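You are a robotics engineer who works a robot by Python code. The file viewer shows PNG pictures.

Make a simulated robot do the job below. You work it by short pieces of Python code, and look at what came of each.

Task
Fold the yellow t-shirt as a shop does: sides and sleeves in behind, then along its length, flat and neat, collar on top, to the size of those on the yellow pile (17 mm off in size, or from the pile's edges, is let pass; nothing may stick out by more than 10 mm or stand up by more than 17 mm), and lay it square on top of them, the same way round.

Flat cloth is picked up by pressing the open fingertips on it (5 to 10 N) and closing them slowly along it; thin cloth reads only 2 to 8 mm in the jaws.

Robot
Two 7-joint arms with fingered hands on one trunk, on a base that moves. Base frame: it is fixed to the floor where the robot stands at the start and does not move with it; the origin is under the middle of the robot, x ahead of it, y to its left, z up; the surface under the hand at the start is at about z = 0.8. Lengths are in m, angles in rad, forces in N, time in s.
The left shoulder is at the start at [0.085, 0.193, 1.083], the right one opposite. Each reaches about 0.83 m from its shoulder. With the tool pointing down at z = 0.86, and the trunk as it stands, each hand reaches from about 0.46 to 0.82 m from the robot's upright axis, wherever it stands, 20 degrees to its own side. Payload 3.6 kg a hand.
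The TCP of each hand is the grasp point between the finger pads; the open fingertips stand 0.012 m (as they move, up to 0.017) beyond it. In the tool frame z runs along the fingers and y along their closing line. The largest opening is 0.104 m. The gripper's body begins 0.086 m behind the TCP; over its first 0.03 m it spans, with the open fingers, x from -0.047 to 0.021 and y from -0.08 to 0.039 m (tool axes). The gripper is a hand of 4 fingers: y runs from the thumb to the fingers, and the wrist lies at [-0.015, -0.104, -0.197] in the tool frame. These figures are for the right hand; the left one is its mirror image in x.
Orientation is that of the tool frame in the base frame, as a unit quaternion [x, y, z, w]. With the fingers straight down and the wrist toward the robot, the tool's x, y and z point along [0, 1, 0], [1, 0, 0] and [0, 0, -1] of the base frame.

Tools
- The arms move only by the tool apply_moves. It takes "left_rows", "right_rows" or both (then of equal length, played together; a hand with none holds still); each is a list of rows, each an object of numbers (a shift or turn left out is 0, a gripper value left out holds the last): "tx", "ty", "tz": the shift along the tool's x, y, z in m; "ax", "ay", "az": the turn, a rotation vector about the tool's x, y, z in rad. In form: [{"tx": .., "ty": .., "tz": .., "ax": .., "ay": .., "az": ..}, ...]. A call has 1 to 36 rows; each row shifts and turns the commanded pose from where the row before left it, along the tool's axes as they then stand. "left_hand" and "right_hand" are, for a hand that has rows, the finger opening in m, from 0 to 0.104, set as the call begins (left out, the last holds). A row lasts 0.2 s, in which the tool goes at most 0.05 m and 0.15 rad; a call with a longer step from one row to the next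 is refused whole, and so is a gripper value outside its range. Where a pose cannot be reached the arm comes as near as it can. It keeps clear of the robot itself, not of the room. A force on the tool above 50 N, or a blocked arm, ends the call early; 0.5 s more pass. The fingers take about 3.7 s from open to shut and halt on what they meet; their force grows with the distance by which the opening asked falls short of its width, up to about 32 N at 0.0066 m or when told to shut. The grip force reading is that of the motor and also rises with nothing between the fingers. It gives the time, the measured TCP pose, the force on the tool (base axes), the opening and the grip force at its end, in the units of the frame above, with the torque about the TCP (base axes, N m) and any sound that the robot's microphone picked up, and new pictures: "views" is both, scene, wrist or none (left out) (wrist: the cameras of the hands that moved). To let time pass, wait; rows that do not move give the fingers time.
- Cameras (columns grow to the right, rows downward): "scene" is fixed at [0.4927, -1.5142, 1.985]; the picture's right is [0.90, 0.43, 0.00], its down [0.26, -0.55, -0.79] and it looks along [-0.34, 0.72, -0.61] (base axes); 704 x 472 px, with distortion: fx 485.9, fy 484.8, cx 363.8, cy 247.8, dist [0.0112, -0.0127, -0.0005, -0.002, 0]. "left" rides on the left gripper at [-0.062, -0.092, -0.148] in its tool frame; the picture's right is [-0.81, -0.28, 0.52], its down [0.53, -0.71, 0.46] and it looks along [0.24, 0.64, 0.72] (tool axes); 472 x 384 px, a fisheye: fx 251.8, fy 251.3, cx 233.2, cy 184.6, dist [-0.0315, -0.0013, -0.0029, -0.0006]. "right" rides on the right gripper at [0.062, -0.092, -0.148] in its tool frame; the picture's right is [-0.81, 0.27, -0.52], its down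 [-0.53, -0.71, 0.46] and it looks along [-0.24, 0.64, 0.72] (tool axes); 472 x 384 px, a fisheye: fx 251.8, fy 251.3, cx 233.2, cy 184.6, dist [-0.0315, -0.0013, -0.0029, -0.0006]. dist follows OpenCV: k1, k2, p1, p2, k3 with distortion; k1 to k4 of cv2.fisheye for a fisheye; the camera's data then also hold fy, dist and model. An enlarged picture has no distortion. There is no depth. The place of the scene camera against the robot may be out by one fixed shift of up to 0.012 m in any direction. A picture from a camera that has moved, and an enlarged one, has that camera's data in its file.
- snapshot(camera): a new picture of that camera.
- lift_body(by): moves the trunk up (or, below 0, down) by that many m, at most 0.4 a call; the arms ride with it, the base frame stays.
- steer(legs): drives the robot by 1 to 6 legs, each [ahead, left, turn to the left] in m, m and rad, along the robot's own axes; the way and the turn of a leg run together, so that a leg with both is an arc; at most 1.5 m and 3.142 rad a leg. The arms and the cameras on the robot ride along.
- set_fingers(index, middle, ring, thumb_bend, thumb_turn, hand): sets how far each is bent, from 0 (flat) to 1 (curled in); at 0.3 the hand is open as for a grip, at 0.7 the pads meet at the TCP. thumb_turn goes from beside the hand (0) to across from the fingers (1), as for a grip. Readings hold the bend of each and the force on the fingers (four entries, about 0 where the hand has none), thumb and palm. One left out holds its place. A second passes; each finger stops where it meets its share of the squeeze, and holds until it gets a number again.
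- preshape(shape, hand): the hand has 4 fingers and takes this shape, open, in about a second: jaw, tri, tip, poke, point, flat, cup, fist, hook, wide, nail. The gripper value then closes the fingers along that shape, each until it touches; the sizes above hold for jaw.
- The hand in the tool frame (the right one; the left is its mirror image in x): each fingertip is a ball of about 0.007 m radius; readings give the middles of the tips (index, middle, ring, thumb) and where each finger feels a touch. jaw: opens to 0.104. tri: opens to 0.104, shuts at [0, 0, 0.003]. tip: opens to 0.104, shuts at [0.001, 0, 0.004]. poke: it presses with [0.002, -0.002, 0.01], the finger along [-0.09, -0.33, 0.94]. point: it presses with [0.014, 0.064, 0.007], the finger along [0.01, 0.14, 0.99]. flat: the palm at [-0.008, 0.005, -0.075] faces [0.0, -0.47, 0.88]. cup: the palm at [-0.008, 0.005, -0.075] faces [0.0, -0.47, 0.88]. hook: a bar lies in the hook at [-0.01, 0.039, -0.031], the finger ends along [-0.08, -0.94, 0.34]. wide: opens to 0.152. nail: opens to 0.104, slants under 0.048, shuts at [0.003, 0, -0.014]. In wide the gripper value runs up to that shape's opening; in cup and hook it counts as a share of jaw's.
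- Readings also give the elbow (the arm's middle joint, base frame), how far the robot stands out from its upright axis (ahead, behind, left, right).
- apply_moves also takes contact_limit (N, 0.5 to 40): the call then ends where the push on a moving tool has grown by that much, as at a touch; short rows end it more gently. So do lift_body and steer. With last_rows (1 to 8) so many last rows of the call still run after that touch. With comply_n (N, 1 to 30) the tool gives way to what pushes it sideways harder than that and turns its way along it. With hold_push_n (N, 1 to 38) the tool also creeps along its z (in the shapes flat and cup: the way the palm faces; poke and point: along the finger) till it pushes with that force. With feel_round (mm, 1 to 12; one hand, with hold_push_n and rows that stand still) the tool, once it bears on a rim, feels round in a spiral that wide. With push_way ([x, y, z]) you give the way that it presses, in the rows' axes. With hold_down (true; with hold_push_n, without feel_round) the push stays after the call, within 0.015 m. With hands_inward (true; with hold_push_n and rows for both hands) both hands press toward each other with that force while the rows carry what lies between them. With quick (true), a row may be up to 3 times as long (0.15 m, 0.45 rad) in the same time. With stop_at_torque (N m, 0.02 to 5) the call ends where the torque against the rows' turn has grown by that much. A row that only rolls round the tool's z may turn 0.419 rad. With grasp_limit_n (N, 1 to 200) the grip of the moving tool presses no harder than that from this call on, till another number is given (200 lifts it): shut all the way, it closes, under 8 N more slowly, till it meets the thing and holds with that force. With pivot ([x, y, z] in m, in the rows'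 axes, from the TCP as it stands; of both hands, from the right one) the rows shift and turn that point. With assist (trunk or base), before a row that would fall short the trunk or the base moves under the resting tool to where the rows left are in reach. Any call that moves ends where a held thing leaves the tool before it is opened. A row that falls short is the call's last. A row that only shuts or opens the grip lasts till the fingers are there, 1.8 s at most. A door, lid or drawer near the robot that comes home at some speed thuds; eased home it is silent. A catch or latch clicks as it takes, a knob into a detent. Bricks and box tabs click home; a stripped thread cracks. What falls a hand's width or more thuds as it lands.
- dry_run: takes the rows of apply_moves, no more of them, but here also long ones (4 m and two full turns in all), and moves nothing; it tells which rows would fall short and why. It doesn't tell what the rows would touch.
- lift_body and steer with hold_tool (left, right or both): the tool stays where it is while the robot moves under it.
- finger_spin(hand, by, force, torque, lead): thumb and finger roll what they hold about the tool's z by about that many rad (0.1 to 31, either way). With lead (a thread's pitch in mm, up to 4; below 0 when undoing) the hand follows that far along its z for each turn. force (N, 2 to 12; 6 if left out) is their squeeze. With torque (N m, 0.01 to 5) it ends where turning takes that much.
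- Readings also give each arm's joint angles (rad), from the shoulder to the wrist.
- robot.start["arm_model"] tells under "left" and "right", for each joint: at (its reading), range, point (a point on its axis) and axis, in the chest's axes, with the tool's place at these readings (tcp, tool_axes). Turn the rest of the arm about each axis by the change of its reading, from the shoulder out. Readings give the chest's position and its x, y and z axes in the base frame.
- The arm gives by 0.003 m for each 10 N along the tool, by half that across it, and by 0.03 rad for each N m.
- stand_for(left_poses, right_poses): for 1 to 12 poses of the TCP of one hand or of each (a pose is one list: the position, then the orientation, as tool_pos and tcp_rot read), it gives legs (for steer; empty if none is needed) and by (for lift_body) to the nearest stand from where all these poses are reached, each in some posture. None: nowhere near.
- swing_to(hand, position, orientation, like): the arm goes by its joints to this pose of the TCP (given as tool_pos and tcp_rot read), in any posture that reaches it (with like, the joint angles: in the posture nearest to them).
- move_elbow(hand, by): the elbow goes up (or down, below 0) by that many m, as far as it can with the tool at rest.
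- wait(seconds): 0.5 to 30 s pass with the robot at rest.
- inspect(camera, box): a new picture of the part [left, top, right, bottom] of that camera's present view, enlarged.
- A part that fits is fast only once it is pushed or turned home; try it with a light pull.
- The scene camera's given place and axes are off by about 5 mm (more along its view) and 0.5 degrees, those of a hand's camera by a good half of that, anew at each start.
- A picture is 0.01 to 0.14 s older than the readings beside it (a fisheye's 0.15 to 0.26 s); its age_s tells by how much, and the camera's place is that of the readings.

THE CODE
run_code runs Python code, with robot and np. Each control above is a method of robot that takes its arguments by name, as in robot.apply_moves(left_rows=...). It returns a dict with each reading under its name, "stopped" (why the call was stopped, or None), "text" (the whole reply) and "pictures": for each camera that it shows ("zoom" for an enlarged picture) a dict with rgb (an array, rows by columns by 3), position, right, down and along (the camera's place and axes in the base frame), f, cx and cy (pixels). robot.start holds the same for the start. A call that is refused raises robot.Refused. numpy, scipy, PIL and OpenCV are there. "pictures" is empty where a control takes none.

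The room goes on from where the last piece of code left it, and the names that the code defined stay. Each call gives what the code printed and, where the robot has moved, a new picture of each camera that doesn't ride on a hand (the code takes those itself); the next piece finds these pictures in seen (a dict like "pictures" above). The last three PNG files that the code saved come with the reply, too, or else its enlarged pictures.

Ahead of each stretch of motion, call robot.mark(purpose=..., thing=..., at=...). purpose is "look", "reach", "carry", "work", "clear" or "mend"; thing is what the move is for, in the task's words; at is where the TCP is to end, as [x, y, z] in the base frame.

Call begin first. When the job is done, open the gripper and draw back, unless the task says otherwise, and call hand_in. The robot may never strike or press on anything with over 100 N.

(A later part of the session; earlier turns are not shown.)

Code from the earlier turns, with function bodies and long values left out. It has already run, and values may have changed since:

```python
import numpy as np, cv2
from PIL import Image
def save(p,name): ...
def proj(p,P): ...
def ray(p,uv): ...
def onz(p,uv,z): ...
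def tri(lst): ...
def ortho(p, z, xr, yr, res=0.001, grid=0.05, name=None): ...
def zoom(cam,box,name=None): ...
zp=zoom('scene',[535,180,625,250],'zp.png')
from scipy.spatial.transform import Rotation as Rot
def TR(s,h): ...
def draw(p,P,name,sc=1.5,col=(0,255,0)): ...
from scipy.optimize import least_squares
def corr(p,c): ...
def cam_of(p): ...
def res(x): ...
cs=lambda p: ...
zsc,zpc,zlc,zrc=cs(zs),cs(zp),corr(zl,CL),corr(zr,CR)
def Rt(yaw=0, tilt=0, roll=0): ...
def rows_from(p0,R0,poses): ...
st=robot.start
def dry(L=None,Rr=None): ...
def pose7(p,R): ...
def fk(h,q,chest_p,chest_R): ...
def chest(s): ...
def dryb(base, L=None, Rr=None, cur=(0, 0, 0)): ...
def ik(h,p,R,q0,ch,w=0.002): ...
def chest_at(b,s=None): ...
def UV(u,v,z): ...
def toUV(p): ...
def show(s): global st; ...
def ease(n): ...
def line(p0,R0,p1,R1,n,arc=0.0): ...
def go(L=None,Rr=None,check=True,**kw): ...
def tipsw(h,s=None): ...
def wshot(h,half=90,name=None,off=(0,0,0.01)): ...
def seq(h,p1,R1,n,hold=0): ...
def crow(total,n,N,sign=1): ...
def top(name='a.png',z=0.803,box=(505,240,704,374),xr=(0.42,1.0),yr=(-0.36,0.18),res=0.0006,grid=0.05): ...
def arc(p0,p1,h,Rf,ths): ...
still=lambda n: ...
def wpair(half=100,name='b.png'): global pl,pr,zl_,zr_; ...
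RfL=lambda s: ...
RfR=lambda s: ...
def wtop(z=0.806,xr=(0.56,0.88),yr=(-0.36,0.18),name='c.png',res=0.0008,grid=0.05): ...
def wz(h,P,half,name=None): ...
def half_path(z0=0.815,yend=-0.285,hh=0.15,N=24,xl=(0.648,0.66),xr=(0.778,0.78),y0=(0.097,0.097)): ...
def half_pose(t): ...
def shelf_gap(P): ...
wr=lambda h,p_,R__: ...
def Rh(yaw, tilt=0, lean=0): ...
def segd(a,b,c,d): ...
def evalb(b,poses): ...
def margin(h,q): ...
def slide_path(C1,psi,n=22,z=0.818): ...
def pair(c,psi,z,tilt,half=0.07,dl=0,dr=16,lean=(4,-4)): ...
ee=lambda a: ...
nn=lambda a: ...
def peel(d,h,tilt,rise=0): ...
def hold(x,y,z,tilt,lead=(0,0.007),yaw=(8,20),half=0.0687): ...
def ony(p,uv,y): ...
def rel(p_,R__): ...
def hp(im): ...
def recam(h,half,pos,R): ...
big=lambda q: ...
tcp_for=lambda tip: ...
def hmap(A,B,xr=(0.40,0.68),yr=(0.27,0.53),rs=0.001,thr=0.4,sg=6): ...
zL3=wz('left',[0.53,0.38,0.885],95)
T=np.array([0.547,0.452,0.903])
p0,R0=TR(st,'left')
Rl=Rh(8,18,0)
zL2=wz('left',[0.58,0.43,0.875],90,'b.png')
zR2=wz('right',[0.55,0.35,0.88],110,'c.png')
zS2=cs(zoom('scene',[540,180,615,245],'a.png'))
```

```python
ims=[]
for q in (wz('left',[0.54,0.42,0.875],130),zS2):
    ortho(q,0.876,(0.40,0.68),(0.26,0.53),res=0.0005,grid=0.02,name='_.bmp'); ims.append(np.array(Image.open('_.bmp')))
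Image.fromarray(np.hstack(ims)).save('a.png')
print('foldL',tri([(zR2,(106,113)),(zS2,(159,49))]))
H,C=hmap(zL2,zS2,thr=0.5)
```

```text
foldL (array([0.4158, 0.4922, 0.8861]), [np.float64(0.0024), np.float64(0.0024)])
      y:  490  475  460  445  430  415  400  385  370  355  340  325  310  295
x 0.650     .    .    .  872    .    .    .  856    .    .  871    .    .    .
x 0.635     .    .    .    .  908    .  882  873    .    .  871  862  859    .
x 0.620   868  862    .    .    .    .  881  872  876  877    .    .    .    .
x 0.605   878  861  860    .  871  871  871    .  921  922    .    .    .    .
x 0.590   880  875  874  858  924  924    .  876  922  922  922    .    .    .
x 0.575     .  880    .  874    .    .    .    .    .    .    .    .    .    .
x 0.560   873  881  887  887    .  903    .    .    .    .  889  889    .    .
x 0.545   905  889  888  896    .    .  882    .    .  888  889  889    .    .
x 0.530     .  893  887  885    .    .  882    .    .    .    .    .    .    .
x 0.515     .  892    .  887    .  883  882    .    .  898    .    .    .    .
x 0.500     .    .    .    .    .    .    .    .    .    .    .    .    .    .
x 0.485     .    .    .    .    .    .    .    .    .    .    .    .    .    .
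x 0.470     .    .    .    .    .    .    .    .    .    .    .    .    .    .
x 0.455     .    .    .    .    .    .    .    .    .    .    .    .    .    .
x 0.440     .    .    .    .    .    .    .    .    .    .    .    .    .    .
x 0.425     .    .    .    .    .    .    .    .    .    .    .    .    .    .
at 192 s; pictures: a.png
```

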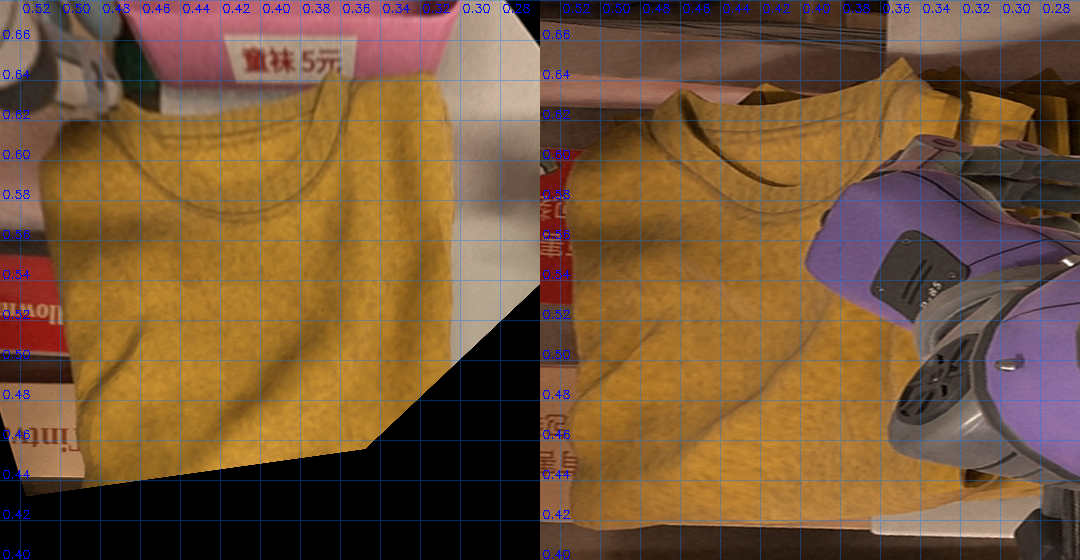

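```python
now=cs(zoom('scene',[535,180,625,250]))
Image.fromarray(np.hstack([zp['rgb'][150:440,330:620],now['rgb'][150:440,330:620]])).resize((1160,580),Image.BICUBIC).save('a.png')
print('bottom hem corner: start',onz(zpc,(449,402),0.803),'now',onz(zS2,(480,421),0.803))
zR3=wz('right',[0.53,0.31,0.83],100,'b.png')
zL3=wz('left',[0.50,0.36,0.85],190,'c.png')
```

```text
bottom hem corner: start [0.6356 0.2917 0.803 ] now [0.6372 0.3049 0.803 ]
at 192 s; pictures: a.png, b.png, c.png
```

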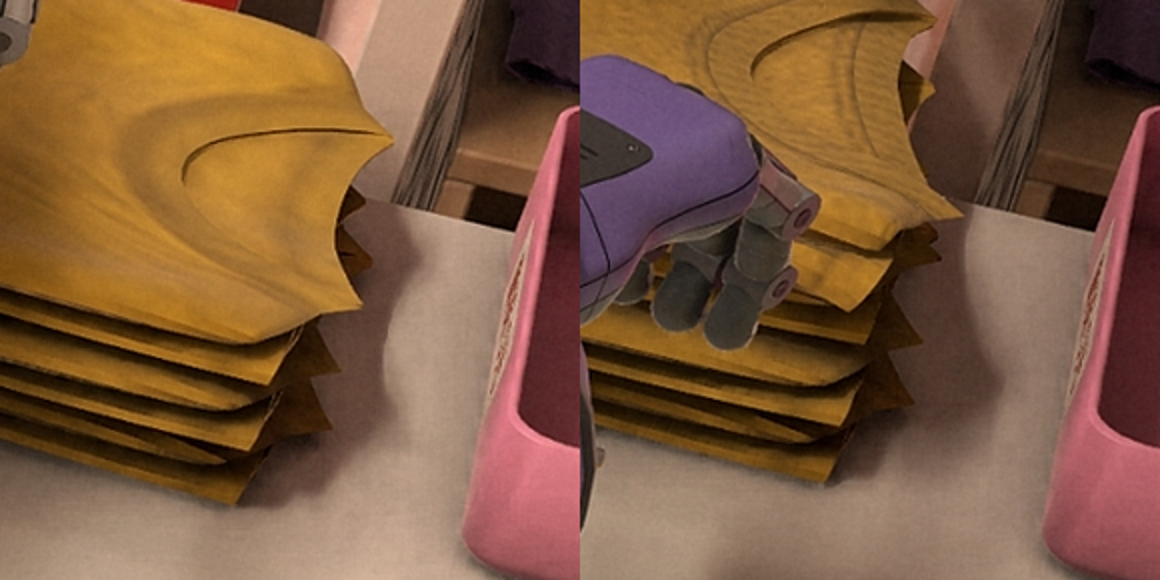

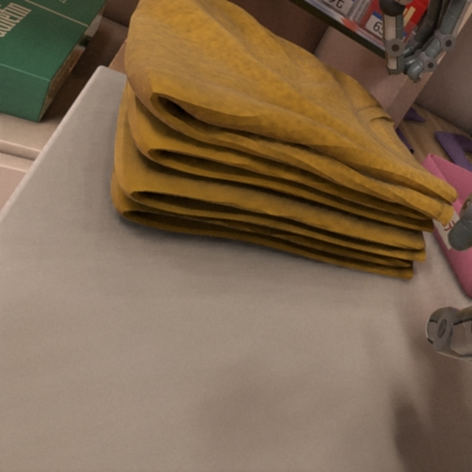

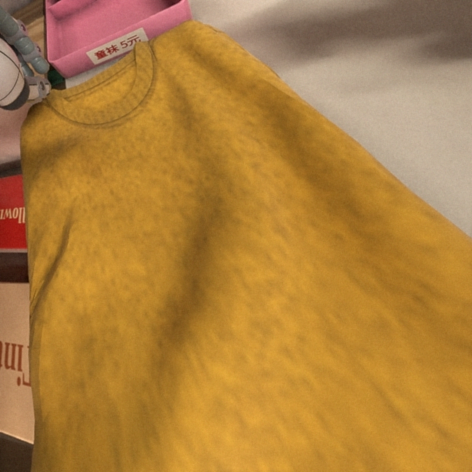

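```python
pairs=[((449,402),(452,392),0.803),((527,218),(507.5,196),0.85),((496,365),(497.5,352.5),0.812),((500,336),(500.5,321),0.83),((463,373),(463,361),0.827)]
A=np.array([onz(zpc,a,z)[:2] for a,b,z in pairs]);B=np.array([onz(now,b,z)[:2] for a,b,z in pairs]); print(np.c_[A,B,B-A])
f=lambda x:(((A-[0.54,0.39])@Rot.from_euler('z',x[2]).as_matrix()[:2,:2].T+[0.54,0.39]+x[:2])-B).ravel()
so=least_squares(f,[0,0,0]); PX=so.x; print(PX[:2],np.degrees(PX[2]),np.abs(so.fun).max())
def topile(P):
    return (np.array(P[:2])-[0.54,0.39]-PX[:2])@Rot.from_euler('z',PX[2]).as_matrix()[:2,:2]+[0.54,0.39]
for n,P in dict(foldL=(0.416,0.482),foldR=(0.435,0.300),hemR=(0.632,0.3045),shR=(0.631,0.316),colL=(0.636,0.466),colR=(0.652,0.358),leftsh=(0.585,0.507),leftmid=(0.52,0.497),rightmid=(0.52,0.308)).items(): print(n,topile(P))
print('pile nr corner now',tri([(zR3,(122,195)),(zS2,(127,245))]))
```

```text
[[ 0.6356  0.2917  0.6362  0.303   0.0007  0.0113]
 [ 0.6548  0.4399  0.6419  0.4611 -0.0129  0.0212]
 [ 0.6562  0.3287  0.6559  0.3427 -0.0003  0.0139]
 [ 0.6533  0.3326  0.6522  0.3491 -0.001   0.0165]
 [ 0.6373  0.2886  0.6362  0.3013 -0.0011  0.0127]]
[-0.0072  0.0056] 4.961787535208944 0.005845455849994574
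foldL [0.4311 0.4861]
foldR [0.4343 0.3032]
hemR [0.6309 0.2906]
shR [0.6309 0.3022]
colL [0.6489 0.4512]
colR [0.6555 0.3422]
leftsh [0.6016 0.4964]
leftmid [0.536  0.4921]
rightmid [0.5196 0.3038]
pile nr corner now (array([0.4337, 0.1191, 0.9724]), [np.float64(0.0081), np.float64(0.0081)])
at 192 s; pictures: none, as the robot has not moved
```

```python
robot.mark(purpose='mend',thing='left shoulder of the yellow t-shirt, over the edge of the pile',at=[0.597,0.455,0.885])
Rl=Rh(8,6,0)
s=go(line(*TR(st,'left'),[0.591,0.472,0.90],Rl,4),None)
s=go(line(*TR(st,'left'),[0.591,0.472,0.868],Rl,6),None,contact_limit=0.9)
print(tipsw('left'))
p0,R0=TR(st,'left'); e1=p0+[0.005,-0.019,0]
s=go(line(p0,R0,e1,R0,7)+[(e1+[0,0,0.006],R0),(e1+[0,-0.002,0.018],R0)]+line(e1+[0,-0.002,0.018],R0,[0.58,0.425,0.925],Rh(8,4,0),3),None)
zL2=wz('left',[0.58,0.40,0.875],100,'b.png'); zS2=cs(zoom('scene',[540,180,615,245],'c.png'))
def pilemap(pics,z,name):
    ims=[]; c,s_=np.cos(PX[2]),np.sin(PX[2]); Rz=np.array([[c,-s_,0],[s_,c,0],[0,0,1]]); o=np.array([0.54,0.39,0])
    for q in pics:
        q=dict(q); q['position']=Rz.T@(q['position']-o-np.r_[PX[:2],0])+o
        for k in('right','down','along'): q[k]=Rz.T@q[k]
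        ortho(q,z,(0.40,0.68),(0.26,0.53),res=0.0005,grid=0.02,name='_.bmp'); ims.append(np.array(Image.open('_.bmp')))
    Image.fromarray(np.hstack(ims)).save(name)
pilemap([wz('left',[0.54,0.39,0.875],140),zS2],0.878,'a.png')
```

```text
stopped None t 193.3
left [0.592  0.4719 0.8999] F [-0.4, -0.4, -0.1] op 0.0044 g 0.0 ff [0.1, 0.0, 0.0, 0.1, 0.1, 0.0] elb [0.196, 0.375, 1.048] q [1.977, 0.583, -1.117, 0.853, 1.312, -0.988, -0.126]
right [0.559  0.2005 0.8996] F [-0.3, -0.5, -0.8] op 0.0296 g 0.0 ff [0.0, 0.0, 0.0, 0.1, 0.0, 0.0] elb [0.497, -0.255, 1.071] q [2.124, 0.637, -1.747, 1.915, 0.326, -0.7, 1.358]
["left joints allow a turn about the tool's z of: [0.349, -1.396]", 'robot x, y, heading: [0.0269, -0.0891, 0.458]', 'stands out: [0.81, 0.28, 0.41, 0.42]', 'chest position: [0.0856, -0.0601, 1.0955]']
stopped stopped in row 5 (left hand): the force on the tool changed by as much as was asked; the commanded pose now lies on the row's line, as far along as the tool got t 194.9
left [0.591  0.472  0.8829] F [0.2, 0.1, 0.5] op 0.0048 g 0.0 ff [0.0, 0.1, 0.0, 0.0, 0.0, 0.0] elb [0.193, 0.376, 1.044] q [1.965, 0.593, -1.168, 0.86, 1.342, -0.941, -0.12]
right [0.559  0.2004 0.8997] F [-0.3, -0.4, -0.7] op 0.0296 g 0.1 ff [0.0, 0.0, 0.0, 0.1, 0.1, 0.0] elb [0.497, -0.255, 1.071] q [2.124, 0.637, -1.747, 1.915, 0.326, -0.7, 1.358]
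["left joints allow a turn about the tool's z of: [0.349, -1.396]", 'robot x, y, heading: [0.0269, -0.0891, 0.458]', 'stands out: [0.81, 0.28, 0.42, 0.42]', 'chest position: [0.0856, -0.0601, 1.0953]', "stopped in row 5 (left hand): the force on the tool changed by as much as was asked; the commanded pose now lies on the row's line, as far along as the tool got"]
[[0.6007 0.4669 0.88  ]
 [0.5991 0.4841 0.8797]
 [0.597  0.4999 0.884 ]
 [0.5822 0.4702 0.8794]]
stopped None t 197.8
left [0.5795 0.4252 0.9243] F [-0.3, 0.1, -0.2] op 0.0063 g 0.2 ff [0.1, 0.0, 0.0, 0.1, 0.0, 0.0] elb [0.179, 0.387, 1.058] q [2.016, 0.653, -1.189, 1.129, 1.243, -1.082, 0.129]
right [0.559  0.2005 0.8996] F [-0.3, -0.4, -0.6] op 0.0296 g 0.0 ff [0.1, 0.0, 0.1, 0.0, 0.1, 0.0] elb [0.497, -0.255, 1.071] q [2.124, 0.637, -1.747, 1.915, 0.326, -0.7, 1.358]
["left joints allow a turn about the tool's z of: [0.698, -1.571]", 'robot x, y, heading: [0.0269, -0.0891, 0.458]', 'stands out: [0.78, 0.28, 0.43, 0.42]', 'chest position: [0.0856, -0.06, 1.0953]']
at 198 s; pictures: scene, b.png, c.png, a.png
```

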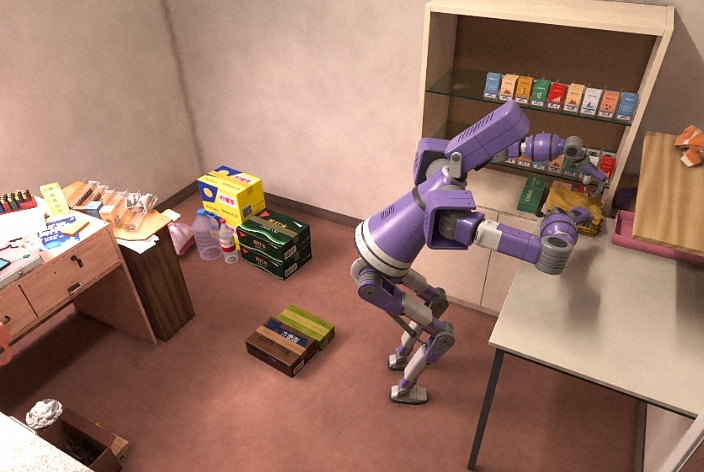

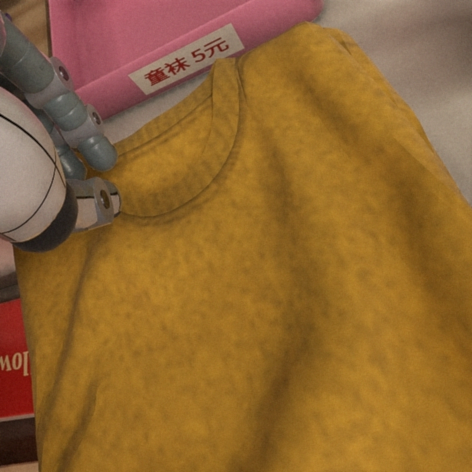

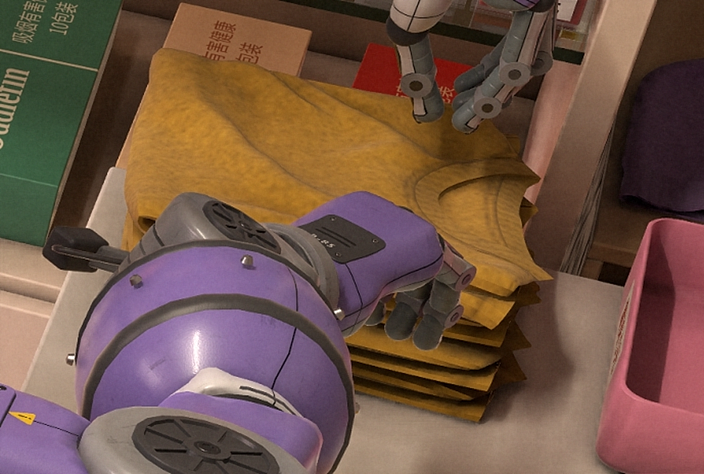

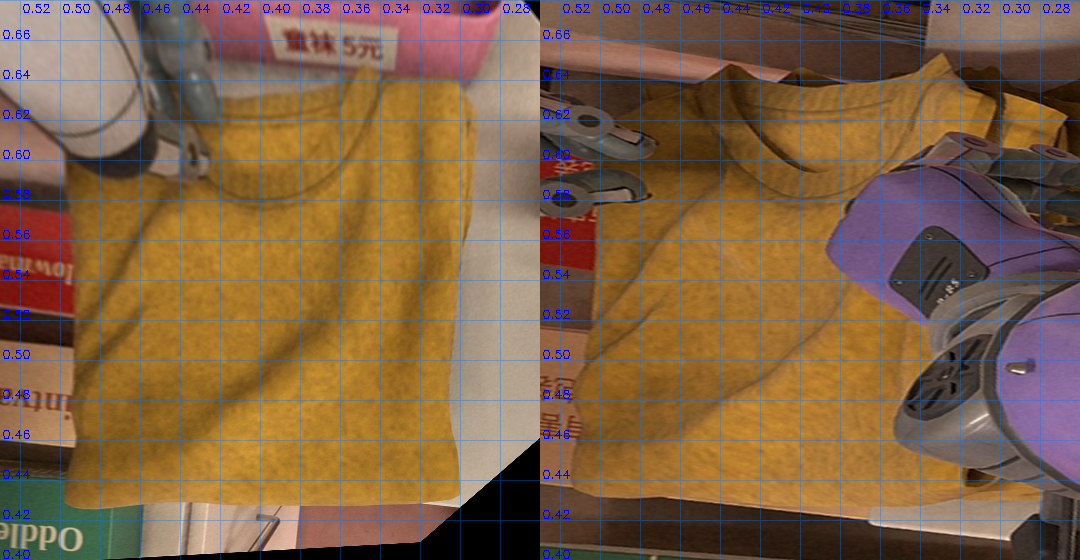

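```python
robot.mark(purpose='work',thing='smooth the right shoulder of the yellow t-shirt',at=[0.59,0.31,0.90])
Rl=Rh(5,4,3); S0=np.array([0.590,0.378,0.889])
P=line(*TR(st,'left'),S0+[0,0.002,0.012],Rl,4)+[(S0,Rl)]
P+=[(S0+[0,-d,dz],Rl) for d,dz in [(0.005,0),(0.012,0),(0.02,0),(0.028,0),(0.036,0),(0.044,0),(0.051,0.001),(0.056,0.004),(0.058,0.014),(0.058,0.03)]]
s=go(P,None)
zL2=wz('left',[0.58,0.33,0.875],90,'b.png'); zR2=wz('right',[0.55,0.33,0.88],110,'c.png'); zS2=cs(zoom('scene',[540,180,615,245]))
pilemap([wz('left',[0.54,0.36,0.875],150),zS2],0.878,'a.png')
```

```text
stopped None t 201.3
left [0.5902 0.3194 0.9202] F [0.0, -0.3, -0.2] op 0.0063 g 0.1 ff [0.1, 0.1, 0.0, 0.1, 0.1, 0.0] elb [0.191, 0.378, 1.049] q [1.99, 0.606, -1.208, 1.363, 1.173, -1.114, 0.389]
right [0.559  0.2005 0.8996] F [-0.2, -0.3, -0.5] op 0.0296 g 0.1 ff [0.0, 0.0, 0.0, 0.0, 0.1, 0.1] elb [0.497, -0.255, 1.07] q [2.128, 0.637, -1.747, 1.915, 0.33, -0.7, 1.356]
["left joints allow a turn about the tool's z of: [1.047, -1.92]", 'robot x, y, heading: [0.0269, -0.0891, 0.458]', 'stands out: [0.74, 0.28, 0.42, 0.42]', 'chest position: [0.0857, -0.06, 1.0944]']
at 201 s; pictures: scene, b.png, c.png, a.png
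```

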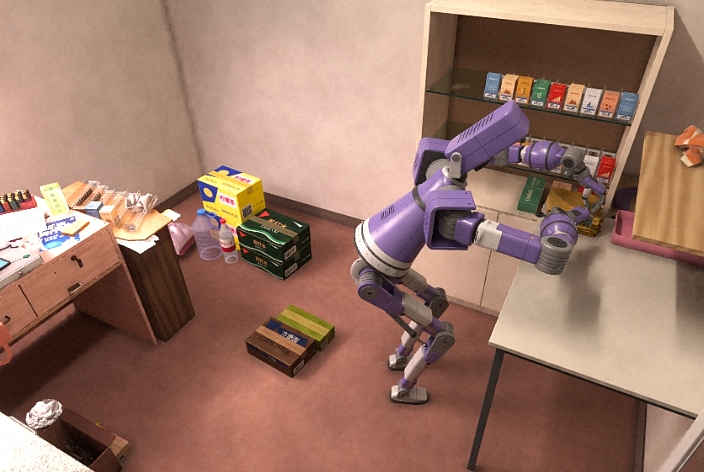

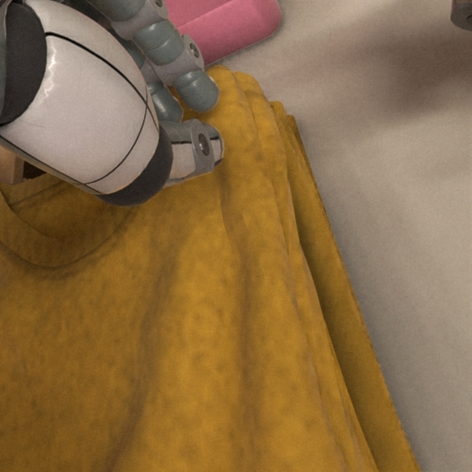

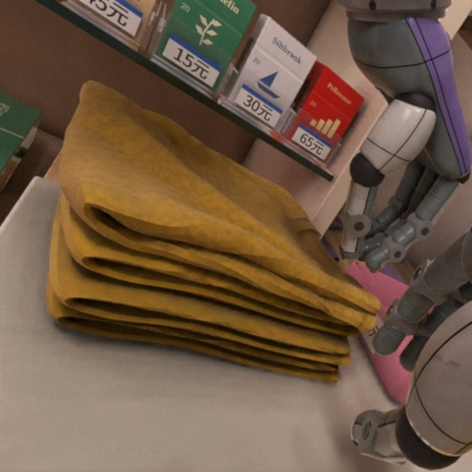

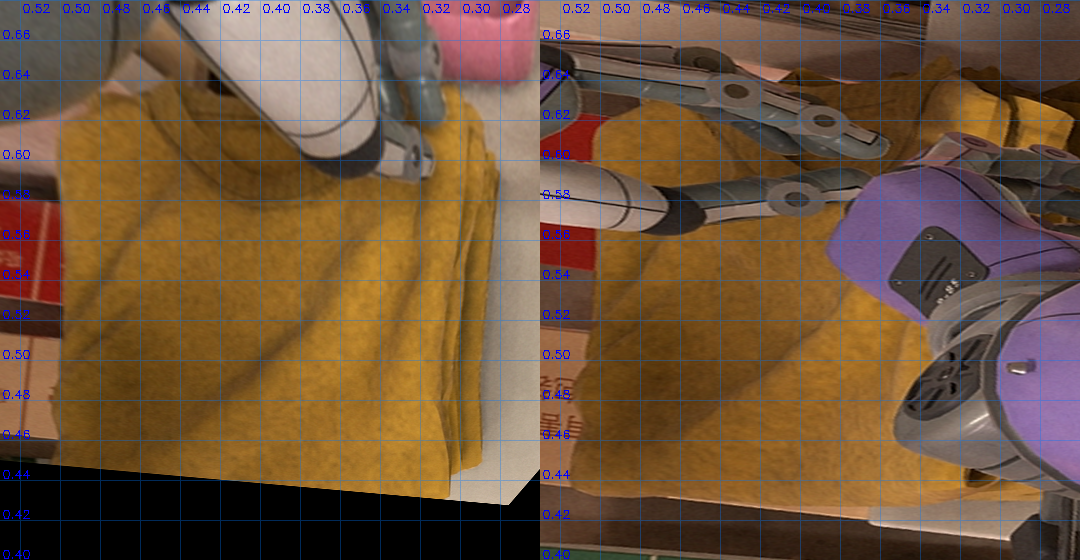

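```python
for n,a,b in [('hem',(257,80),(368,328)),('sh',(230,70),(379,303))]:
    X,e=tri([(zL2,a),(zR2,b)]); print(n,X,topile(X),e)
print('hem edge',[topile(onz(zL2,uv,0.866)) for uv in [(258,82),(280,135),(295,220),(325,320)]])
print('top edge',[topile(onz(zL2,uv,0.883)) for uv in [(232,72),(262,140),(285,235),(305,320)]])
def hmap2(pairs,xr=(0.40,0.68),yr=(0.27,0.53),rs=0.001,thr=0.35,sg=6,name=None):
    zs_=np.arange(0.86,0.92,0.001); tot=[]
    G=lambda x:cv2.GaussianBlur(x,(0,0),sg)
    def hp2(im):
        g=np.log(im[...,:2].astype(np.float32).mean(-1)+5); g=cv2.GaussianBlur(g,(0,0),1.0)-cv2.GaussianBlur(g,(0,0),3); return np.clip(g,-0.03,0.03)
    for z in zs_:
        ims={}; c=0
        for A,B in pairs:
            for q in (A,B):
                if id(q) not in ims: ims[id(q)]=hp2(ortho(q,z,xr,yr,res=rs,grid=0))
            a,b=ims[id(A)],ims[id(B)]; c=c+G(a*b)/np.sqrt(G(a*a)*G(b*b)+1e-10)
        tot.append(c/len(pairs))
    tot=np.array(tot); H=zs_[tot.argmax(0)]; C=tot.max(0)
    print('      y:',' '.join('%4.0f'%(1000*(yr[1]-j*rs)) for j in range(35,235,12)))
    for i in range(40,260,12): print('x %.3f '%(xr[1]-i*rs),' '.join(('%4.0f'%(1000*H[i,j]) if C[i,j]>thr else '   .') for j in range(35,235,12)))
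    return H,C
qL=wz('left',[0.52,0.39,0.885],120); qR=wz('right',[0.52,0.39,0.885],75); qS=cs(zoom('scene',[540,180,615,232]))
H,C=hmap2([(qL,qR)],thr=0.45); H,C=hmap2([(qL,qS)],thr=0.45)
```

```text
hem [0.626  0.305  0.8648] [0.6249 0.2916] [np.float64(0.0022), np.float64(0.0022)]
sh [0.6228 0.31   0.8867] [0.6222 0.2969] [np.float64(0.0016), np.float64(0.0016)]
hem edge [array([0.6251, 0.2903]), array([0.595 , 0.2908]), array([0.5595, 0.2989]), array([0.5248, 0.3023])]
top edge [array([0.6251, 0.2965]), array([0.5876, 0.2953]), array([0.5502, 0.3005]), array([0.5238, 0.3044])]
      y:  495  483  471  459  447  435  423  411  399  387  375  363  351  339  327  315  303
x 0.640     .  867    .    .    .    .    .    .    .    .    .    .    .    .    .    .    .
x 0.628     .    .    .    .    .    .    .    .    .    .  876    .    .    .    .    .    .
x 0.616     .    .    .    .    .    .    .    .  907    .    .    .    .    .  863    .    .
x 0.604     .    .  874  874  873  874  869  880  908  887    .    .  874    .    .  879  865
x 0.592     .    .    .  874  875  875  876  870  894  901    .  874  884    .  914  918  866
x 0.580   911    .    .    .    .  876  876    .    .    .  893  894  909  870  864  862  877
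x 0.568   885    .    .    .    .  874  875    .  875    .    .    .    .  870    .  883    .
x 0.556   885    .    .    .    .    .  880    .    .    .    .    .    .    .  868  867    .
x 0.544     .    .    .    .  884    .    .    .    .    .    .    .    .    .  869  868  873
x 0.532   887  887  886  886    .    .    .    .    .    .    .    .    .  868  869  891  866
x 0.520   888  888    .  884    .    .    .    .    .    .    .  890    .  867    .    .  885
x 0.508     .    .    .    .    .    .    .    .    .    .  891  915    .    .  863  869  869
x 0.496     .    .  870    .  884    .    .    .    .  891  891  914    .    .    .  870  868
x 0.484     .    .    .  895    .    .    .    .  891  891    .    .    .    .    .  862  877
x 0.472     .    .    .    .    .    .    .  892  891  915    .    .    .    .    .  877    .
x 0.460     .    .    .    .    .    .  893  893    .    .    .    .    .    .    .  867    .
x 0.448   862    .    .    .  884    .  893    .    .    .    .    .    .    .    .  865  877
x 0.436   861  865  869    .    .    .    .    .    .    .    .  860    .    .    .    .    .
x 0.424     .    .    .    .    .    .    .    .    .    .    .    .    .    .    .    .    .
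      y:  495  483  471  459  447  435  423  411  399  387  375  363  351  339  327  315  303
x 0.640     .    .    .    .    .    .    .    .    .    .    .    .    .    .    .  881  882
x 0.628     .    .    .    .    .    .    .    .    .    .    .    .    .    .    .  882  886
x 0.616     .    .    .    .    .    .    .    .  900    .    .    .    .    .    .  876    .
x 0.604     .  875  872    .  864    .    .    .    .    .    .    .    .    .    .    .    .
x 0.592   878  875  872  872  873  891    .  892    .    .  881  883  886    .    .    .    .
x 0.580     .    .    .    .    .    .    .    .    .    .    .    .  887    .    .    .    .
x 0.568   904  904  920    .    .    .    .    .    .    .    .    .    .    .    .    .    .
x 0.556     .    .    .    .    .    .  881  880  880    .  864    .    .    .    .    .    .
x 0.544   885    .    .  881  881  882  882  880  880    .  864    .    .    .    .    .    .
x 0.532   884  886  886  886  881  880  880    .  879    .    .    .    .    .    .    .    .
x 0.520   884  887  889  886    .    .  879  879  880    .    .  891  891    .    .    .    .
x 0.508     .  888  890  890    .  883  880  880    .    .  891  892    .    .  893  894    .
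x 0.496     .    .    .    .    .  883    .    .    .  891  891    .    .    .  893  874  881
x 0.484   890    .    .    .    .  884    .    .  892  893  893    .    .    .    .  874  872
x 0.472     .    .    .    .    .    .    .  894  894    .    .    .    .    .    .  873    .
x 0.460     .    .    .    .    .    .    .  895    .    .    .    .    .    .    .    .  890
x 0.448     .    .    .    .    .    .    .    .    .    .    .    .    .    .    .    .    .
x 0.436     .    .    .    .    .    .    .    .    .    .    .    .    .    .    .    .    .
x 0.424     .    .    .    .    .    .    .    .    .    .    .    .    .  860  860    .    .
at 201 s; pictures: 565_zoom.png, 567_zoom.png, 568_zoom.png
```

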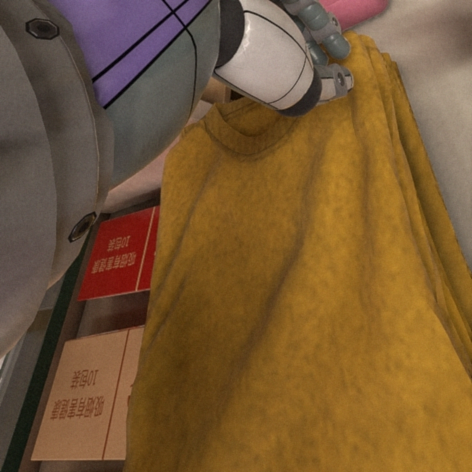

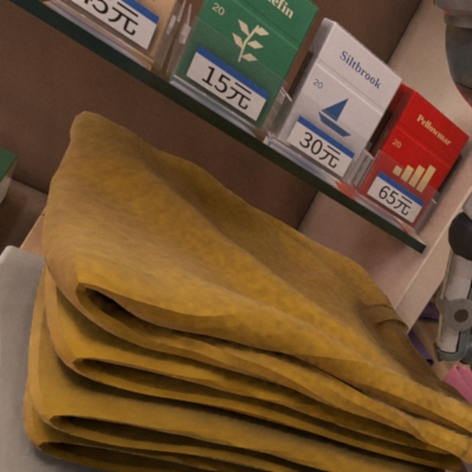

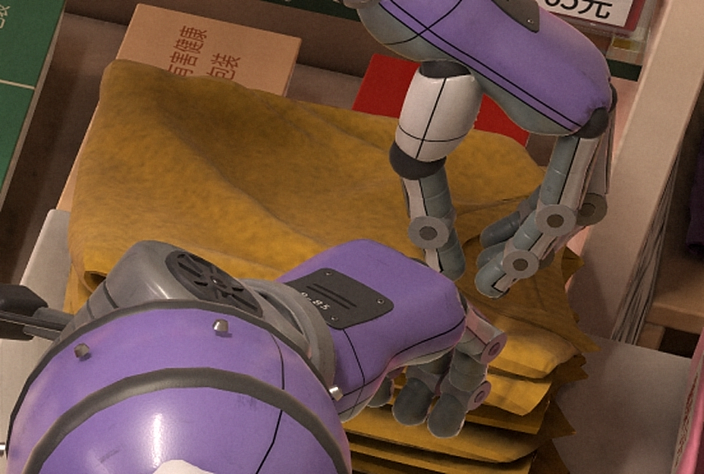

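```python
Rf=Rh(90,28,0); palm=np.array([-0.008,0.005,-0.075])
tcp_palm=lambda P,R_=Rf:np.array(P)-R_@palm
hov=tcp_palm([0.456,0.338,0.985]); print(hov,Rf@np.array([0,-0.47,0.88]))
robot.mark(purpose='reach',thing='fold of the yellow t-shirt, to press it flat',at=list(tcp_palm([0.456,0.338,0.88])))
pL,RL=TR(st,'left');pR,RR=TR(st,'right')
PL=line(pL,RL,[0.575,0.445,1.02],Rh(8,14,0),9); PL+=[PL[-1]]*3
PR=[(pR,RR)]*2+line(pR,RR,hov,Rf,10,arc=0.02)
print(np.round([shelf_gap(wr('left',*x)) for x in PL],3))
s=go(PL,PR)
s=robot.preshape(shape='flat',hand='right'); show(s); print(tipsw('right'))
print(dry(None,[(tcp_palm([0.456,0.338,0.87]),Rf)])['text'])
zoom('scene',[510,150,630,260],'a.png'); zL2=wz('left',[0.50,0.38,0.88],130,'b.png')
```

```text
[0.448  0.3688 0.9164] [-0.     -0.0019 -0.9976]
[0.219 0.222 0.227 0.232 0.238 0.244 0.25  0.254 0.257 0.257 0.257 0.257]
stopped None t 204.2
left [0.575  0.4455 1.019 ] F [-0.3, -0.2, -0.3] op 0.0063 g 0.0 ff [0.0, 0.1, 0.0, 0.0, 0.1, 0.0] elb [0.158, 0.4, 1.083] q [2.096, 0.733, -1.094, 1.196, 1.278, -1.07, 0.101]
right [0.4485 0.3687 0.9166] F [0.0, -0.1, -0.5] op 0.0296 g 0.1 ff [0.0, 0.0, 0.1, 0.0, 0.0, 0.1] elb [0.46, -0.088, 1.142] q [2.381, 0.072, -2.035, 1.398, 0.86, -0.099, 1.072]
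["left joints allow a turn about the tool's z of: [0.698, -1.745]", "right joints allow a turn about the tool's z of: [2.094, -1.047]", 'robot x, y, heading: [0.0269, -0.0891, 0.458]', 'stands out: [0.78, 0.28, 0.46, 0.26]', 'chest position: [0.0857, -0.0601, 1.0953]']
stopped None t 205.1
left [0.5749 0.4456 1.0189] F [-0.2, 0.0, 0.0] op 0.0063 g 0.1 ff [0.1, 0.0, 0.1, 0.0, 0.1, 0.0] elb [0.158, 0.4, 1.083] q [2.096, 0.733, -1.094, 1.196, 1.278, -1.07, 0.101]
right [0.4485 0.3686 0.9168] F [0.1, 0.0, -0.3] op 0.0 g 0.0 ff [0.0, 0.0, 0.0, 0.0, 0.0, 0.0] elb [0.461, -0.088, 1.141] q [2.381, 0.073, -2.032, 1.4, 0.857, -0.101, 1.072]
['robot x, y, heading: [0.0269, -0.0891, 0.458]', 'stands out: [0.78, 0.28, 0.46, 0.26]', 'chest position: [0.0856, -0.0601, 1.0953]']
[[0.4371 0.4422 0.9813]
 [0.4586 0.452  0.9743]
 [0.4809 0.4415 0.9793]
 [0.4011 0.3951 0.9836]]
every row is in reach
right fingertips at the last pose, as now bent (base frame): [[0.435, 0.443, 0.865], [0.457, 0.452, 0.859], [0.479, 0.443, 0.864], [0.401, 0.395, 0.867]]
at 205 s; pictures: scene, a.png, b.png
```

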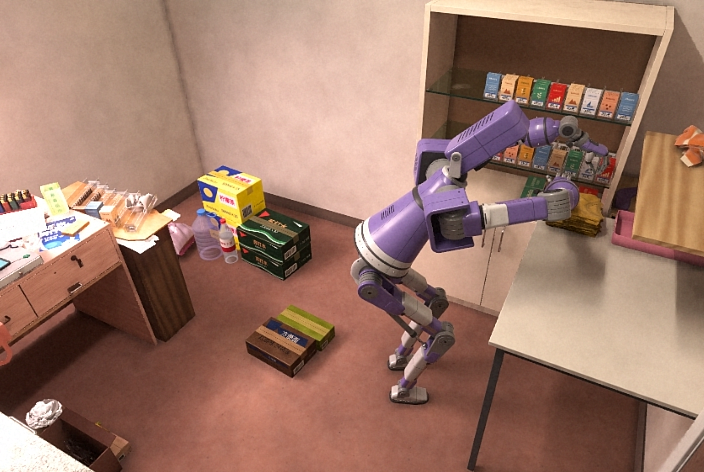

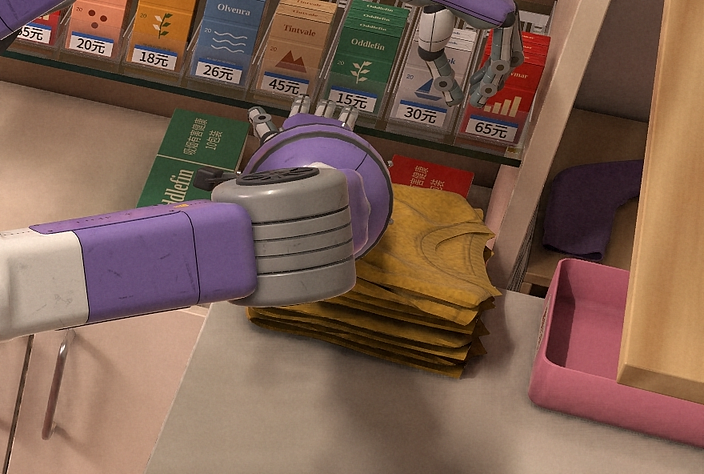

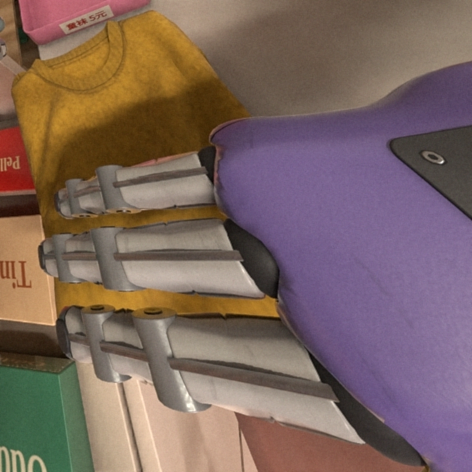

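```python
Rf2=Rh(92,33,0)
robot.mark(purpose='work',thing='press the fold of the yellow t-shirt flat',at=list(tcp_palm([0.457,0.342,0.878],Rf2)))
s=go(None,line(*TR(st,'right'),tcp_palm([0.457,0.342,0.91],Rf2),Rf2,5))
s=go(None,line(*TR(st,'right'),tcp_palm([0.457,0.342,0.868],Rf2),Rf2,8),contact_limit=6)
print(tipsw('right'), np.array(st['right_tool_pos'])+Rf2@palm, st['right_torque'])
zoom('scene',[510,150,630,260],'a.png'); zL2=wz('left',[0.50,0.38,0.88],130,'b.png')
```

```text
stopped None t 206.6
left [0.5749 0.4456 1.019 ] F [-0.3, -0.2, -0.2] op 0.0063 g 0.0 ff [0.1, 0.1, 0.0, 0.0, 0.0, 0.0] elb [0.158, 0.4, 1.083] q [2.096, 0.733, -1.094, 1.196, 1.278, -1.07, 0.101]
right [0.4471 0.3782 0.8439] F [0.0, -0.2, -0.3] op 0.0 g 0.1 ff [0.0, 0.0, 0.0, 0.0, 0.1, 0.0] elb [0.465, -0.091, 1.043] q [2.051, 0.093, -1.862, 1.279, 0.637, -0.058, 0.935]
["right joints allow a turn about the tool's z of: [2.094, -1.047]", 'robot x, y, heading: [0.0269, -0.0891, 0.458]', 'stands out: [0.78, 0.28, 0.46, 0.26]', 'chest position: [0.0856, -0.0601, 1.0954]']
stopped stopped in row 8 (right hand): the force on the tool changed by as much as was asked; the commanded pose now lies on the row's line, as far along as the tool got t 208.9
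left [0.5746 0.4453 1.0192] F [-0.5, -0.2, -0.3] op 0.0063 g 0.1 ff [0.0, 0.1, 0.0, 0.1, 0.0, 0.1] elb [0.158, 0.4, 1.083] q [2.094, 0.733, -1.094, 1.196, 1.278, -1.07, 0.101]
right [0.4469 0.3779 0.8142] F [-0.7, -0.8, 2.7] op 0.0958 g 0.0 ff [0.0, 0.0, 0.0, 0.0, 0.0, 0.0] elb [0.4589, -0.088, 1.02] q [1.976, 0.077, -1.848, 1.225, 0.602, -0.037, 0.902]
["right joints allow a turn about the tool's z of: [2.094, -0.873]", 'robot x, y, heading: [0.0269, -0.0891, 0.458]', 'stands out: [0.78, 0.28, 0.46, 0.26]', 'chest position: [0.0853, -0.0604, 1.0954]', "stopped in row 8 (right hand): the force on the tool changed by as much as was asked; the commanded pose now lies on the row's line, as far along as the tool got"]
[[0.4335 0.4461 0.8863]
 [0.4542 0.4565 0.8884]
 [0.4756 0.449  0.8869]
 [0.4037 0.398  0.8841]] [0.4562 0.3415 0.8798] [-0.03, 0.0, -0.04]
at 209 s; pictures: scene, a.png, b.png
```

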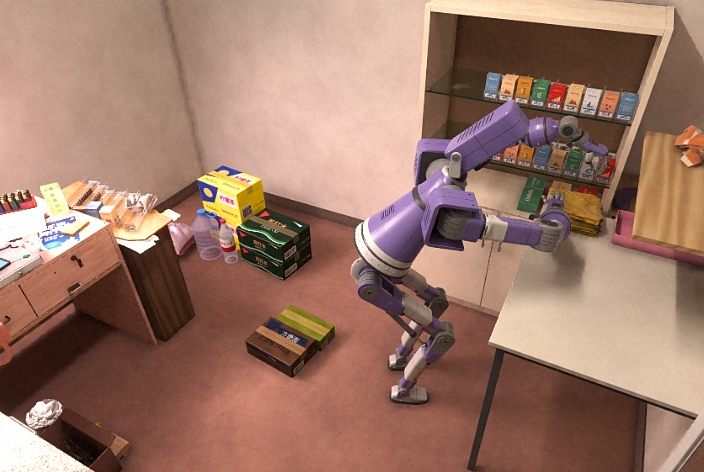

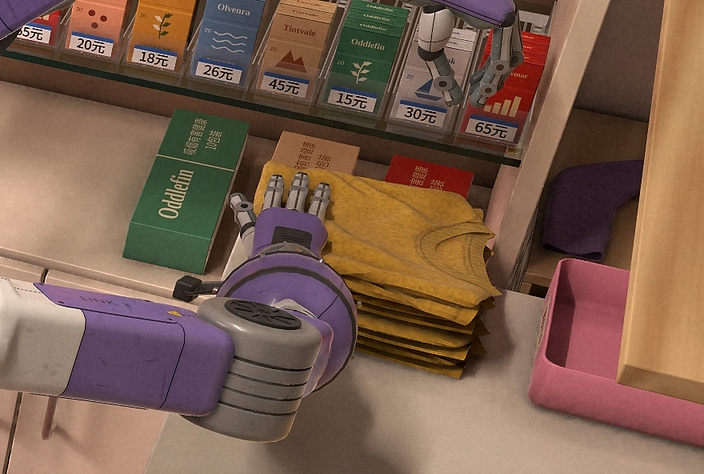

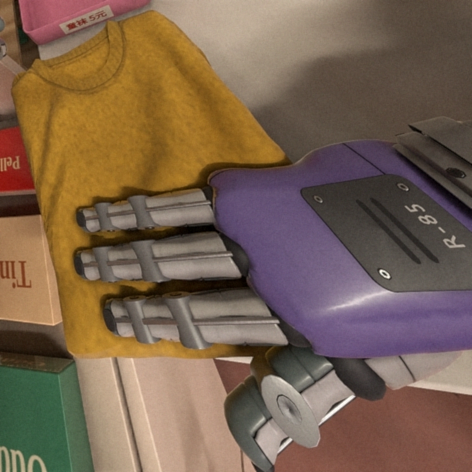

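```python
pR,RR=TR(st,'right'); P0=pR+RR@palm; Rf3=Rh(92,29,0)
P=line(pR,RR,tcp_palm(P0+[0,0,-0.001],Rf3),Rf3,3); P+=[P[-1]]*5
s=go(None,P,hold_push_n=6); print(tipsw('right'))
robot.mark(purpose='clear',thing='folded yellow t-shirt on the pile',at=[0.45,0.17,0.97])
pR,RR=TR(st,'right'); up=pR+[0,0,0.05]
s=go(None,line(pR,RR,up,RR,4)+line(up,RR,[0.46,0.15,0.975],Rh(40,15,0),10,arc=0.02))
zL2=wz('left',[0.52,0.38,0.88],125,'b.png'); zR2=wz('right',[0.53,0.39,0.88],85,'c.png'); zS2=cs(zoom('scene',[540,180,615,245]))
pilemap([zL2,zR2],0.884,'a.png')
```

```text
stopped None t 211.1
left [0.5746 0.4452 1.0193] F [-0.4, -0.3, 0.0] op 0.0063 g 0.1 ff [0.0, 0.0, 0.0, 0.1, 0.0, 0.0] elb [0.158, 0.4, 1.083] q [2.096, 0.733, -1.094, 1.196, 1.278, -1.07, 0.101]
right [0.4477 0.3747 0.8103] F [-0.2, -0.6, 5.9] op 0.0958 g 0.1 ff [0.0, 0.0, 0.0, 0.0, 0.0, 0.1] elb [0.459, -0.081, 1.038] q [2.039, 0.054, -1.93, 1.223, 0.654, -0.044, 0.942]
["right joints allow a turn about the tool's z of: [2.094, -0.873]", 'robot x, y, heading: [0.0269, -0.0891, 0.458]', 'stands out: [0.77, 0.28, 0.46, 0.26]', 'chest position: [0.0853, -0.0605, 1.0954]']
[[0.4339 0.4455 0.8796]
 [0.4555 0.4579 0.8789]
 [0.4777 0.4481 0.8789]
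 [0.4072 0.3998 0.879 ]]
stopped None t 215.0
left [0.5749 0.4455 1.019 ] F [-0.5, -0.2, -0.1] op 0.0063 g 0.0 ff [0.1, 0.0, 0.1, 0.1, 0.1, 0.0] elb [0.158, 0.4, 1.081] q [2.101, 0.733, -1.093, 1.194, 1.278, -1.075, 0.099]
right [0.4605 0.1496 0.9719] F [-0.3, 0.1, -0.5] op 0.0 g 0.1 ff [0.1, 0.1, 0.0, 0.0, 0.0, 0.0] elb [0.49, -0.215, 1.154] q [2.417, 0.499, -1.634, 2.222, 0.876, -1.429, 1.573]
["right joints allow a turn about the tool's z of: [1.92, -4.189]", 'robot x, y, heading: [0.0269, -0.0891, 0.458]', 'stands out: [0.78, 0.28, 0.46, 0.38]', 'chest position: [0.0859, -0.0599, 1.0931]']
at 215 s; pictures: scene, b.png, c.png, a.png
```

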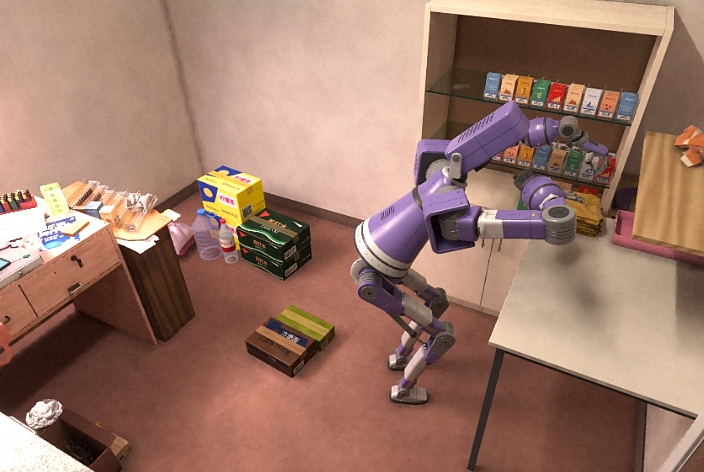

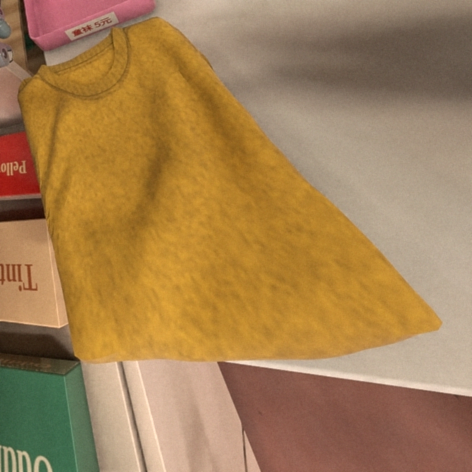

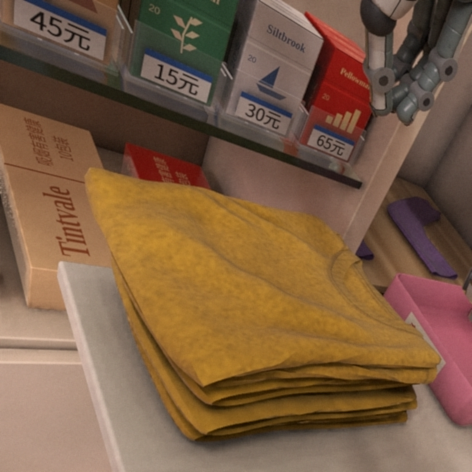

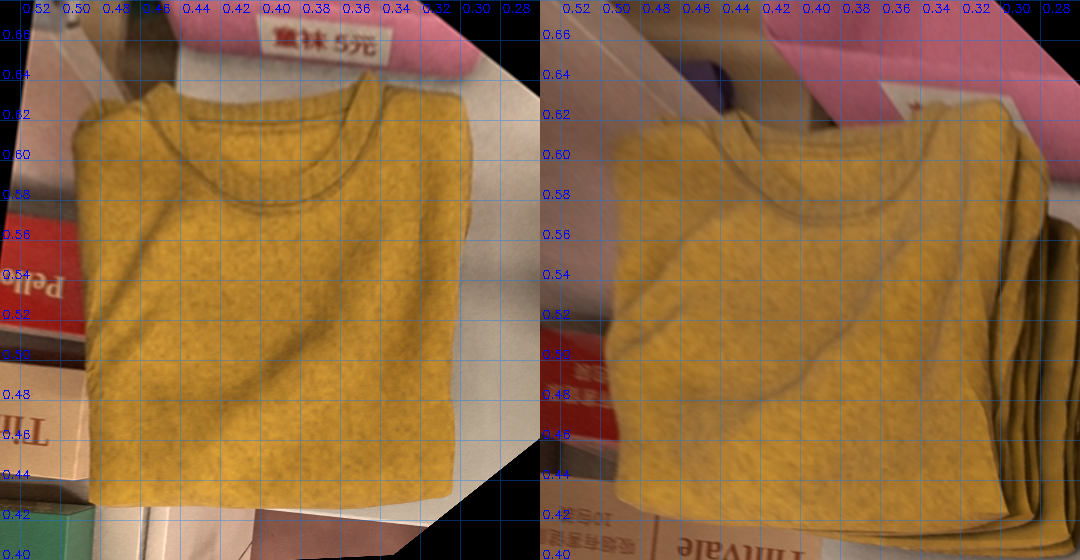

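```python
now2=cs(zoom('scene',[535,180,625,250]))
print('pile tips',onz(now2,(452,392),0.803))
Image.fromarray(np.hstack([now['rgb'][120:440,330:620],now2['rgb'][120:440,330:620]])).resize((1160,640),Image.BICUBIC).save('c.png')
sL=wz('left',[0.60,0.485,0.875],40); sR=wz('right',[0.60,0.485,0.875],28); sS=cs(zoom('scene',[578,192,608,214]))
Image.fromarray(np.hstack([sL['rgb'],sR['rgb']])).save('a.png'); save(sS,'b.png')
qL=wz('left',[0.52,0.39,0.885],100); qR=wz('right',[0.52,0.39,0.885],62)
H,C=hmap2([(qL,qR)],thr=0.42)
```

```text
pile tips [0.6362 0.303  0.803 ]
      y:  495  483  471  459  447  435  423  411  399  387  375  363  351  339  327  315  303
x 0.640     .    .    .    .  918  918  899  899    .    .    .  864    .    .    .    .    .
x 0.628     .    .    .    .    .  900  900  901  897  896  864  864    .    .    .    .    .
x 0.616     .    .  876  874    .  872  872  871  871  872  865  877  878    .    .    .    .
x 0.604     .  879  876  876  875  872  872  871  872  864    .  877  878    .    .    .    .
x 0.592     .  881  877  875  875  874  874  871  872    .  877  877    .    .    .  866    .
x 0.580     .  881  878    .  881  881  875    .  877  877  877  877    .    .  864  889  870
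x 0.568     .  885  882    .  881  881  881  877  877  877  877    .    .    .  864  889  883
x 0.556     .  886    .    .  885  886  882  882    .  880    .    .    .    .  886    .  872
x 0.544   885  886    .  886  886  884  883  882  882  881    .  884  889    .    .  871  872
x 0.532     .  889  888  888  886  882  882  881  881    .    .    .    .    .  890    .  872
x 0.520     .  890  889  889  885  883  881  881  881    .    .    .    .    .    .  889  888
x 0.508     .  890  890  901  902  884  882  881    .  887    .    .    .    .    .    .    .
x 0.496   902    .  891  890  902  884  882  882    .  888  888    .    .    .  892  884    .
x 0.484     .  892  893  892  883  883  882  883    .    .    .    .    .    .    .  883  884
x 0.472     .    .    .    .  883  883    .  887    .    .    .    .    .    .    .    .    .
x 0.460     .    .    .    .  888    .    .  890    .    .    .    .    .    .    .    .    .
x 0.448   865    .  920  888  889  889  890    .    .    .    .    .    .    .    .    .    .
x 0.436     .    .    .  888  888  889  889    .    .    .    .    .    .  885    .    .    .
x 0.424     .    .    .    .  885    .    .    .    .  871    .    .  861  861  860  881  881
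at 215 s; pictures: c.png, a.png, b.png
```

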